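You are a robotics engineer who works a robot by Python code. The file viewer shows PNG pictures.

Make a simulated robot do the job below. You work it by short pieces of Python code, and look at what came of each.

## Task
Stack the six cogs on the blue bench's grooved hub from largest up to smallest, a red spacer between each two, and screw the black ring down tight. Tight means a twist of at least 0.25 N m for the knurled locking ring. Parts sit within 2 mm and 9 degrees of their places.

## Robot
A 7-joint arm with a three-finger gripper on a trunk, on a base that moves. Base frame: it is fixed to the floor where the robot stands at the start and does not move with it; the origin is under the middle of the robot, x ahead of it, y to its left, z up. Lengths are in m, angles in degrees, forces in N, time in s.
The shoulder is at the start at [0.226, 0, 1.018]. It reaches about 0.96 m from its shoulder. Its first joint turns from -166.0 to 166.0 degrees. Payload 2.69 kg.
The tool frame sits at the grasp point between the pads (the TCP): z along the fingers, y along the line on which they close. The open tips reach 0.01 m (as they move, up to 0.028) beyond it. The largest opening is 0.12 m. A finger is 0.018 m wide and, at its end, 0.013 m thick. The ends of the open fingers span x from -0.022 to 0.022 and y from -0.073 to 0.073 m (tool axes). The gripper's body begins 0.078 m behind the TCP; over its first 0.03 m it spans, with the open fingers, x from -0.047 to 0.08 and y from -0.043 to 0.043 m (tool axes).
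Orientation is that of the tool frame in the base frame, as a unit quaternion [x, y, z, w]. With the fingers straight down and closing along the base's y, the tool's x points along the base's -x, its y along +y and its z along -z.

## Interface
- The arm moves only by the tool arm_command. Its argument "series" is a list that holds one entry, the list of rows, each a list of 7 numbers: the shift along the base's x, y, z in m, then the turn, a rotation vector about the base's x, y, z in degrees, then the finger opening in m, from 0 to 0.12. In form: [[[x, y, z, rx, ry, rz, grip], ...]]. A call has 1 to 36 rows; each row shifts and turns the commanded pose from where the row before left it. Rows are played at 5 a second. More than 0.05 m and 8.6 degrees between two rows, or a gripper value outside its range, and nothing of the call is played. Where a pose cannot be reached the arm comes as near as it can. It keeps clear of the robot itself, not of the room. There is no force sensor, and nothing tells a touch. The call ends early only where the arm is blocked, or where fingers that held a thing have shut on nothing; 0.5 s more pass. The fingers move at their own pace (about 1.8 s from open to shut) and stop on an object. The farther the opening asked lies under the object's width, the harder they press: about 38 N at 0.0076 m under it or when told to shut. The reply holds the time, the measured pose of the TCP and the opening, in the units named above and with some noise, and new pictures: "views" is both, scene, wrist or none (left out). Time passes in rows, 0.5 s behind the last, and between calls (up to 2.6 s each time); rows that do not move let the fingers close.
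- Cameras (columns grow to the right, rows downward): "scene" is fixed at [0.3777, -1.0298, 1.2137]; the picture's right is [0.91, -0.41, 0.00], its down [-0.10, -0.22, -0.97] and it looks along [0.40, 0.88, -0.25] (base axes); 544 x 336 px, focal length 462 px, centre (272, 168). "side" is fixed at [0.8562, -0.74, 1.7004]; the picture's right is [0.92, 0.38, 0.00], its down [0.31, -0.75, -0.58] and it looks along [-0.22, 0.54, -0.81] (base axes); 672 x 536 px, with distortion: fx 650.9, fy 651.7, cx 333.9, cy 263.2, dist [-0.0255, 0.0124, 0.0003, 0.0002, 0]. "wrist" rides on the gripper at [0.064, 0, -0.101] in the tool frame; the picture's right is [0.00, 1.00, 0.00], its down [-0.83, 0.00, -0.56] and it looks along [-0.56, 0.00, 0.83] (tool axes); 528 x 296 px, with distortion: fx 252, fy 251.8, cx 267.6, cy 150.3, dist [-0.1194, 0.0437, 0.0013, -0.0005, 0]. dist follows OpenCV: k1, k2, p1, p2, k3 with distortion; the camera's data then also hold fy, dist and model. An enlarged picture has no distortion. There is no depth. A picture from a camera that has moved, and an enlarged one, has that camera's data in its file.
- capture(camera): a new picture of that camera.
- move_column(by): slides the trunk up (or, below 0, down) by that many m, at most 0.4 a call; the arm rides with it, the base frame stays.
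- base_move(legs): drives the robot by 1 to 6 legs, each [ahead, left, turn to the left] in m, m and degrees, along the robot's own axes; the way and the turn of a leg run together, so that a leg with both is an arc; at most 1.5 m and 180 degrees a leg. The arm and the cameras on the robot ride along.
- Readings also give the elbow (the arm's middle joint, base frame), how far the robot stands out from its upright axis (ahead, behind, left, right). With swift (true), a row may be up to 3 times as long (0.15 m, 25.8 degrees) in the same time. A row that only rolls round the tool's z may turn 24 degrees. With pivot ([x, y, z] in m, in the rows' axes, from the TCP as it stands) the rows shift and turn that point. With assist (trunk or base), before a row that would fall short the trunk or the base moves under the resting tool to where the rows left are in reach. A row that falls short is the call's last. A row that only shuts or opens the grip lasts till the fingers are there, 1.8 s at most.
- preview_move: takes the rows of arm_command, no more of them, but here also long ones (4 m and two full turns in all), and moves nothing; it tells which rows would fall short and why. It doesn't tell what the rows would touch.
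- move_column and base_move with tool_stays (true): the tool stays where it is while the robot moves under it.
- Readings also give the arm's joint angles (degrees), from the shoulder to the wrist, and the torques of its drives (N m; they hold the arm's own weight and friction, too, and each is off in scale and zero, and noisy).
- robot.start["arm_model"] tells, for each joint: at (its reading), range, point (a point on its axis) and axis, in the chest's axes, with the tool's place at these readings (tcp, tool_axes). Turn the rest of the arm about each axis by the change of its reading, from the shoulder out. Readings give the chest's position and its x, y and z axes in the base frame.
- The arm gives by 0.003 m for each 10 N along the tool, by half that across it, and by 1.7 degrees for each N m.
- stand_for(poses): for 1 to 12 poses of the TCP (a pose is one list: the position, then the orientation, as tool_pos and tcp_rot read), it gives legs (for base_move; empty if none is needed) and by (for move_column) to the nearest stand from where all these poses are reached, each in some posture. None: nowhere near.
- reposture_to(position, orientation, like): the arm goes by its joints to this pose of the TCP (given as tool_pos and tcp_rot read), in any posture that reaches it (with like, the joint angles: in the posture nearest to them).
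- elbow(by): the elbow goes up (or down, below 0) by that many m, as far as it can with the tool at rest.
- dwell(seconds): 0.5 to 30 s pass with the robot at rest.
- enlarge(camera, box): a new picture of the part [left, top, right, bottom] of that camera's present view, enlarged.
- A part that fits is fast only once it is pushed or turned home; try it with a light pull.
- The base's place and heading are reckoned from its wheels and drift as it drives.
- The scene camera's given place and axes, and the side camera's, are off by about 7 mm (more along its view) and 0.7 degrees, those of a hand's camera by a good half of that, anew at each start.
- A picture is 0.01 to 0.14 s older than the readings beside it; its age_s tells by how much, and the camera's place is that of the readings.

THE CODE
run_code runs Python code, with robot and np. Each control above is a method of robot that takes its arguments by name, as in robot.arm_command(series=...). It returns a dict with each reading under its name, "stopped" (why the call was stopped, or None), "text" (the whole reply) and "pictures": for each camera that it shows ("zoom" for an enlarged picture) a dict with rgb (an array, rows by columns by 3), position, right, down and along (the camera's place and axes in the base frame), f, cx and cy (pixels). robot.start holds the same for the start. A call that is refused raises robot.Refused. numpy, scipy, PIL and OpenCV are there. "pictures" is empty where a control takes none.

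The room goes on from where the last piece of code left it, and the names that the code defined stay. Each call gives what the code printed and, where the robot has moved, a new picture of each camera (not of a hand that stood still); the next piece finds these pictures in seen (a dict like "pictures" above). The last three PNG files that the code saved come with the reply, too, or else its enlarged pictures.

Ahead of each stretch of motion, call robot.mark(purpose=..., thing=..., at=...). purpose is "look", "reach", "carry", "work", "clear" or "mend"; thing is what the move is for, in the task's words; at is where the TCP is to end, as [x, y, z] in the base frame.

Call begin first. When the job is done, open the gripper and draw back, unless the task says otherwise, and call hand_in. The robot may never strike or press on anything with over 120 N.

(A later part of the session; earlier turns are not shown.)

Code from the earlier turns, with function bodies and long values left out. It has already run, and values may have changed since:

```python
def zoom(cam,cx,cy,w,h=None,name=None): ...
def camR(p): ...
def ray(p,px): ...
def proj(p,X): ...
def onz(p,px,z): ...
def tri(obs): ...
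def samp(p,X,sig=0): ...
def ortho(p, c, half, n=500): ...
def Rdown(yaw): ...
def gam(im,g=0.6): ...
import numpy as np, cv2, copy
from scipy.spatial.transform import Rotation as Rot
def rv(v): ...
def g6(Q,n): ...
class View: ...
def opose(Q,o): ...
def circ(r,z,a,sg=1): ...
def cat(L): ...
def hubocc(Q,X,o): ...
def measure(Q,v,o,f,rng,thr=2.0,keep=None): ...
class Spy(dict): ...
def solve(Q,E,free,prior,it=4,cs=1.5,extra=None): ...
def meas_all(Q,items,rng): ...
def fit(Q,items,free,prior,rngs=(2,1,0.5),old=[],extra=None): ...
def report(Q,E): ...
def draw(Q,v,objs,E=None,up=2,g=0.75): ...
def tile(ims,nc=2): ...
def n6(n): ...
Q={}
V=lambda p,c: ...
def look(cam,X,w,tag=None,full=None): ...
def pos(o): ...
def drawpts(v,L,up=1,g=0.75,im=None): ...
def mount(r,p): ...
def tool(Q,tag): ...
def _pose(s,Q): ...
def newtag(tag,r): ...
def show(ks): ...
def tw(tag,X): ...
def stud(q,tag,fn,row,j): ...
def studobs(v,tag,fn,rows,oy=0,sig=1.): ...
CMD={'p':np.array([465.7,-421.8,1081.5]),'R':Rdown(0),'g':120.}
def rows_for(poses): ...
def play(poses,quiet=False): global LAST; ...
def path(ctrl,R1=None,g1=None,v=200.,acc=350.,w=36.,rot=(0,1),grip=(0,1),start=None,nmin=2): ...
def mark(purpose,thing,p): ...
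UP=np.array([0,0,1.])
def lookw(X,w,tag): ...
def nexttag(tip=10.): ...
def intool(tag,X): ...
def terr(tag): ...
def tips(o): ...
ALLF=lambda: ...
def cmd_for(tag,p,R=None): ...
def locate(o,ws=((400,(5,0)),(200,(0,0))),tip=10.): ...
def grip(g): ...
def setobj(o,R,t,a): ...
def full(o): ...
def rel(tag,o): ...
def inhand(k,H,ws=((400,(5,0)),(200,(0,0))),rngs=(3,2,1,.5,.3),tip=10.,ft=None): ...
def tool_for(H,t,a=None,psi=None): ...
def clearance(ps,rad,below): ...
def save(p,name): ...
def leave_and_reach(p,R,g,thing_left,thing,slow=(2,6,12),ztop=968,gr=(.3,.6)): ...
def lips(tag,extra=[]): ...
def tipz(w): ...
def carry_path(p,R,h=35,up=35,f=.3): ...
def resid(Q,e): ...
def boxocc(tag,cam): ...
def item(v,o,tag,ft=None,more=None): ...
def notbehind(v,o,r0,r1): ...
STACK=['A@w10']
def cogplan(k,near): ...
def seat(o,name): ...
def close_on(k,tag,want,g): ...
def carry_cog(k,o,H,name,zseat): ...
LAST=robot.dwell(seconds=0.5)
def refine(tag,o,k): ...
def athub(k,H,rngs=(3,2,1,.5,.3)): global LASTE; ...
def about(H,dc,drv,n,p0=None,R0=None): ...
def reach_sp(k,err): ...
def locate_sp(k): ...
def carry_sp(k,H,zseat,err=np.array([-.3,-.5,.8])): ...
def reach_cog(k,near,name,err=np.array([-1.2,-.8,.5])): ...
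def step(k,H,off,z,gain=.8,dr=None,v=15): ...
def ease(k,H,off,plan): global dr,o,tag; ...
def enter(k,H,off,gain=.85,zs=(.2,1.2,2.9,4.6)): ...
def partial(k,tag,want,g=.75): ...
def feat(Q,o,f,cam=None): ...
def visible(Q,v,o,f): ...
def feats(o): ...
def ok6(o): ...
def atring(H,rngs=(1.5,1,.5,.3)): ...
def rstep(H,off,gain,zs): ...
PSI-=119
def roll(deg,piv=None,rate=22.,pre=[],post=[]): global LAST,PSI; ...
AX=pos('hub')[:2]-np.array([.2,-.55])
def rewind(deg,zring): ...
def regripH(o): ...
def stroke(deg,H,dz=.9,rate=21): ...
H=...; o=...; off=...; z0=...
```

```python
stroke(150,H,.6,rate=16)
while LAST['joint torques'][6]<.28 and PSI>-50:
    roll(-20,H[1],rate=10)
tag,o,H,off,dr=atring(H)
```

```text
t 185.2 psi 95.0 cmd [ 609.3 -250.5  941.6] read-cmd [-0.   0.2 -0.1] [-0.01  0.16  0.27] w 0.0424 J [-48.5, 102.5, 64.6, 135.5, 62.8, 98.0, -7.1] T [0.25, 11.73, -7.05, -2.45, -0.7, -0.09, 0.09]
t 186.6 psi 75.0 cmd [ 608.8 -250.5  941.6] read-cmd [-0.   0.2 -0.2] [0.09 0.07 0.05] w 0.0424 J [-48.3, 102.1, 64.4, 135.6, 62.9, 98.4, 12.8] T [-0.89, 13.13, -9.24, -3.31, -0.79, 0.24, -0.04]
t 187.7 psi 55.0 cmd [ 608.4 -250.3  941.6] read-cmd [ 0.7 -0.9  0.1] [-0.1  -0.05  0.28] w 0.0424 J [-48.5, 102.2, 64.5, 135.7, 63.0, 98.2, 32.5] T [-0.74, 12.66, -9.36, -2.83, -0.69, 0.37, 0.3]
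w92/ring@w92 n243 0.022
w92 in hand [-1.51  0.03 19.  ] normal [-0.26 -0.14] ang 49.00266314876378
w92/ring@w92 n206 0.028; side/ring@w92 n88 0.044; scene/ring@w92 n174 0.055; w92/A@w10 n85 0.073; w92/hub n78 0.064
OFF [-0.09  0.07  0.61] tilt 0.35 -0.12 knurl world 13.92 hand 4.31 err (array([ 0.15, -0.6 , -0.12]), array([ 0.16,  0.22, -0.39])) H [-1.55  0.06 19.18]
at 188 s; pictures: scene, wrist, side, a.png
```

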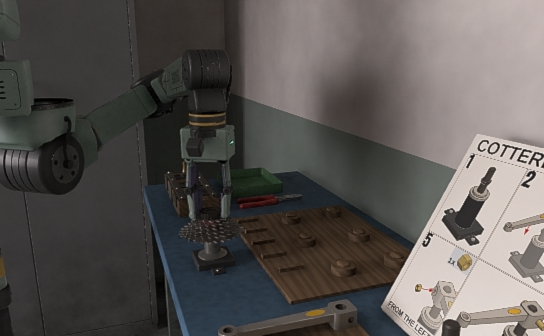

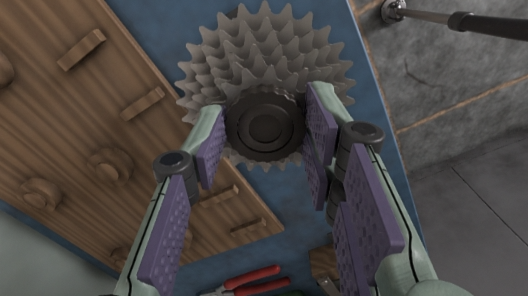

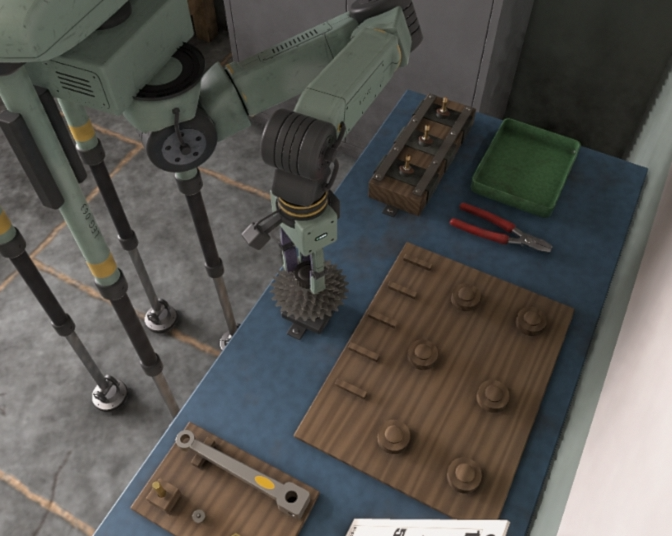

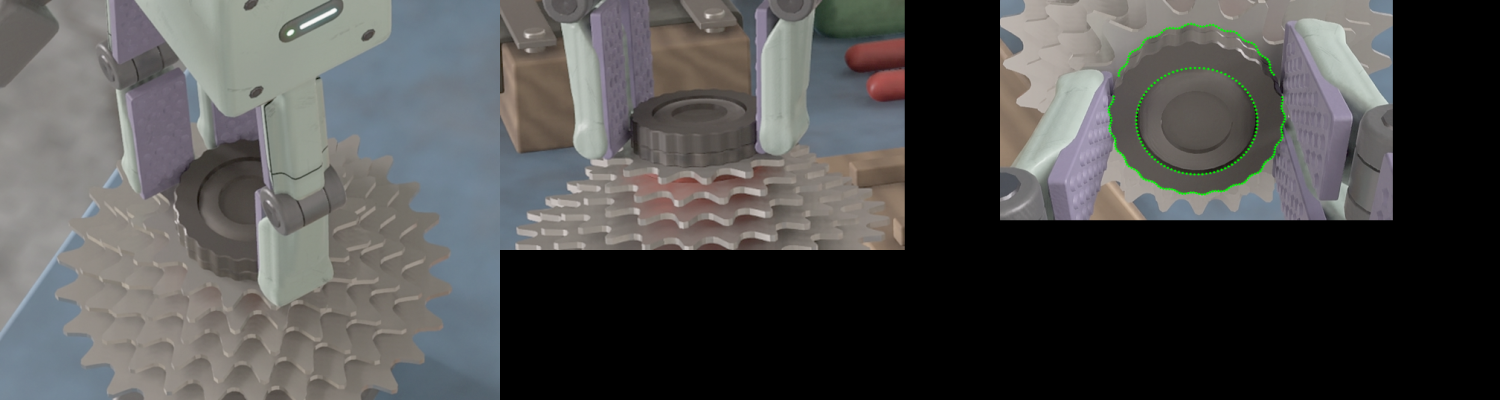

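```python
for i in range(4):
    roll(-8,H[1],rate=8)
    if LAST['joint torques'][6]>.65: break
tag,o,H,off,dr=atring(H)
```

```text
t 188.4 psi 47.0 cmd [ 608.2 -250.1  941.6] read-cmd [ 0.6 -1.1  0.1] [-0.05  0.11  0.65] w 0.0424 J [-48.7, 102.5, 64.6, 135.8, 62.8, 97.9, 40.3] T [-0.42, 12.16, -8.82, -2.71, -0.53, 0.5, 0.43]
t 189.2 psi 39.0 cmd [ 608.  -250.   941.6] read-cmd [-0.1 -0.5 -1.6] [-0.15  0.07  1.13] w 0.0424 J [-49.0, 102.9, 64.5, 135.7, 62.5, 97.6, 48.2] T [-0.37, 12.72, -8.95, -3.2, -0.32, 0.75, 0.5]
t 190.0 psi 31.0 cmd [ 607.9 -249.8  941.6] read-cmd [-0.2 -0.5 -1.6] [-0.2   0.3   1.05] w 0.0424 J [-49.1, 102.9, 64.7, 135.9, 62.5, 97.3, 56.3] T [-1.52, 12.64, -8.98, -3.32, -0.25, 1.1, 0.53]
t 190.7 psi 23.0 cmd [ 607.8 -249.6  941.6] read-cmd [-0.3 -0.5 -1.6] [-0.18  0.31  0.9 ] w 0.0424 J [-48.4, 101.3, 64.1, 135.9, 63.1, 98.9, 63.6] T [-0.79, 12.85, -9.01, -3.29, -0.28, 1.01, 0.7]
w93/ring@w93 n236 0.023
w93 in hand [-2.04 -0.05 19.05] normal [ 0.05 -0.33] ang 51.23076631904364
w93/ring@w93 n221 0.028; side/ring@w93 n116 0.058; scene/ring@w93 n123 0.083; w93/A@w10 n84 0.098; w93/hub n61 0.026
OFF [-0.03  0.04  0.46] tilt 0.46 -0.00 knurl world 14.92 hand 6.56 err (array([-0.25, -0.64, -0.25]), array([-0.14,  0.33,  0.36])) H [-2.06 -0.05 19.19]
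at 191 s; pictures: scene, wrist, side, a.png
```

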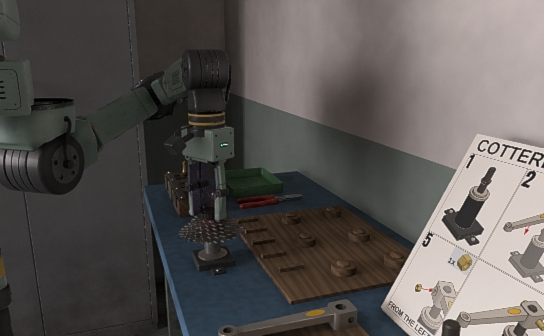

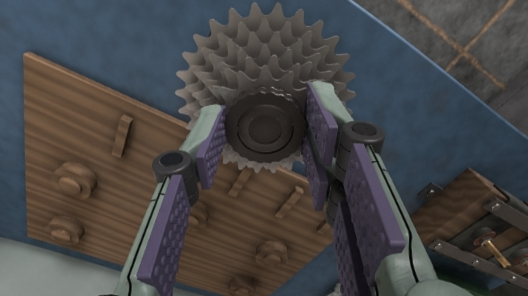

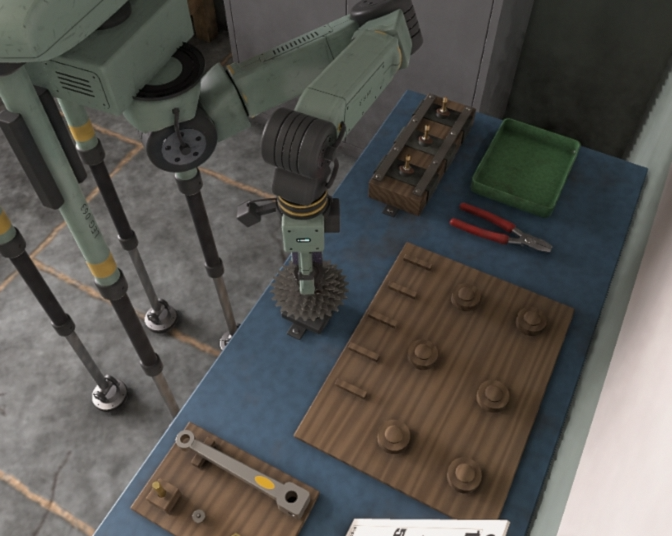

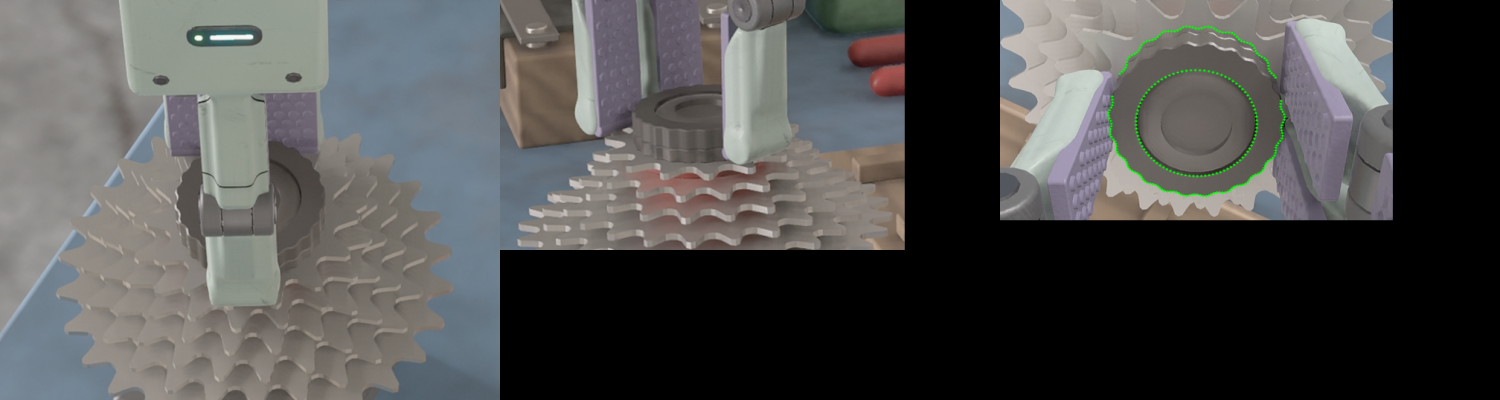

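```python
p=CMD['p']+[0,0,90]
mark('clear','black ring',p)
st=(CMD['p'].copy(),CMD['R'],58.)
play([st]+path([p],None,110.,v=120,acc=200,start=st))
for a,b in zip(ok6('ring@hub'),ok6(o)): Q[a]=Q[b]
n='ring@hub'; vs=[look('side',pos('C@hub'),112),look('scene',pos('C@hub'),85)]
E,sd=fit(Q,[(v,n,['ri','ro']) for v in vs],ok6(n),{},(1,.5,.3)); print(n,pos(n)-pos('hub'),[round(Q[a],2) for a in ok6(n)[3:5]],'knurl',Q[n+'.a']%15)
for n in STACK:
    E,sd=fit(Q,[(v,n,['teeth']) for v in vs],ok6(n),{},(1.5,1,.5,.3)); report(Q,E); print(n,pos(n)-pos('hub'),[round(float(Q[a]),2) for a in ok6(n)[3:5]],'da',round((Q[n+'.a']-Q['hub.a']+60)%120-60,2))
save(tile([draw(Q,v,[],up=1.3,g=.7) for v in vs]),'a.png')
```

```text
t 193.7 cmd [ 607.8 -249.6 1031.6] read-cmd [-1.   1.  -1.4] [ 0.27 -0.18 -0.04] w 0.1102 J [-49.1, 110.3, 54.4, 127.0, 51.7, 103.2, 67.9] T [-0.45, 11.37, -6.89, -4.3, 0.14, -0.07, 0.0] elb [0.5725, 0.0982, 1.1625] [-0.595, 0.018]
ring@hub [0.01 0.01 0.55] [np.float64(0.18), np.float64(-0.17)] knurl 0.35560805098334924
side/A@w10 n136 0.024; scene/A@w10 n96 0.052
A@w10 [  0.    -0.02 -37.48] [0.02, -0.03] da 1.06
side/B@hub n66 0.033; scene/B@hub n66 0.096
B@hub [ -0.1    0.09 -32.08] [0.06, 0.03] da 0.35
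side/C@hub n53 0.043; scene/C@hub n63 0.126
C@hub [ -0.21  -0.23 -26.66] [0.24, -0.03] da -0.09
side/D@hub n43 0.031; scene/D@hub n54 0.174
D@hub [  0.12  -0.26 -21.26] [0.04, 0.0] da -0.61
side/E@hub n42 0.052; scene/E@hub n30 0.102
E@hub [ -0.22   0.16 -15.79] [0.06, -0.02] da -0.44
side/F@hub n30 0.091; scene/F@hub n45 0.054
F@hub [  0.16   0.38 -10.5 ] [0.04, -0.07] da -0.61
at 194 s; pictures: scene, wrist, side, a.png
```

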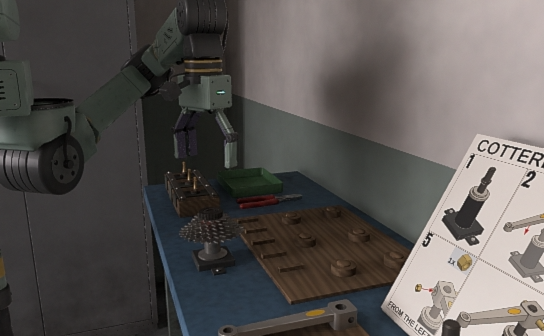

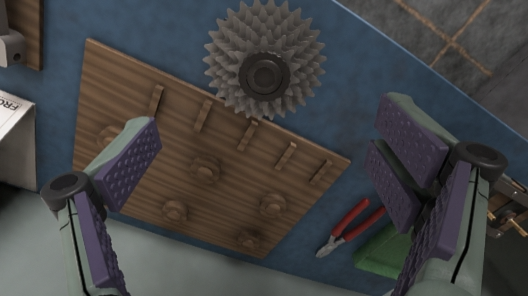

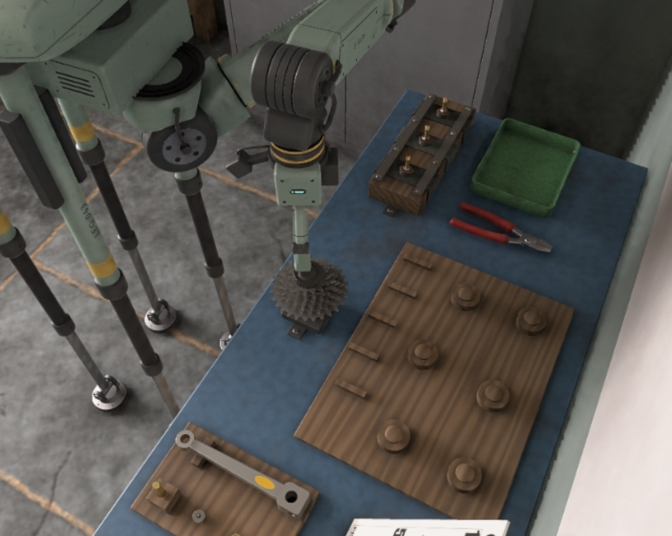

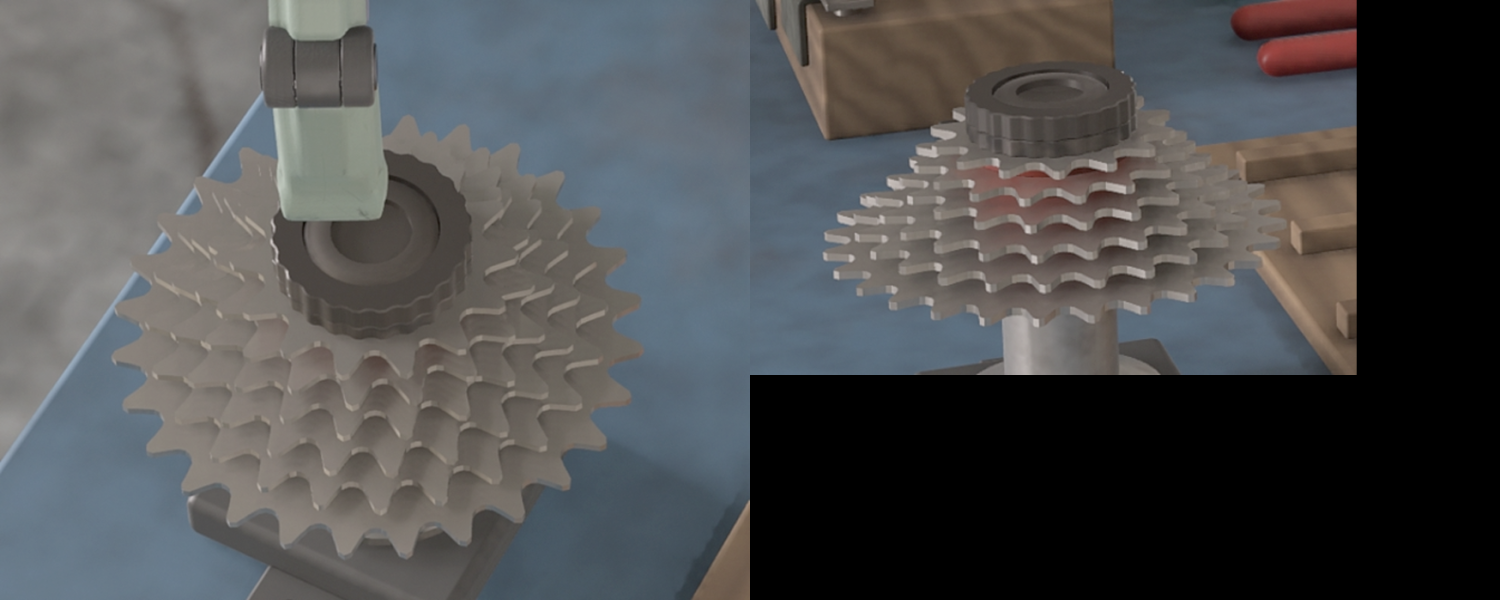

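Request:
hand_in()

```text
Handed in.
```

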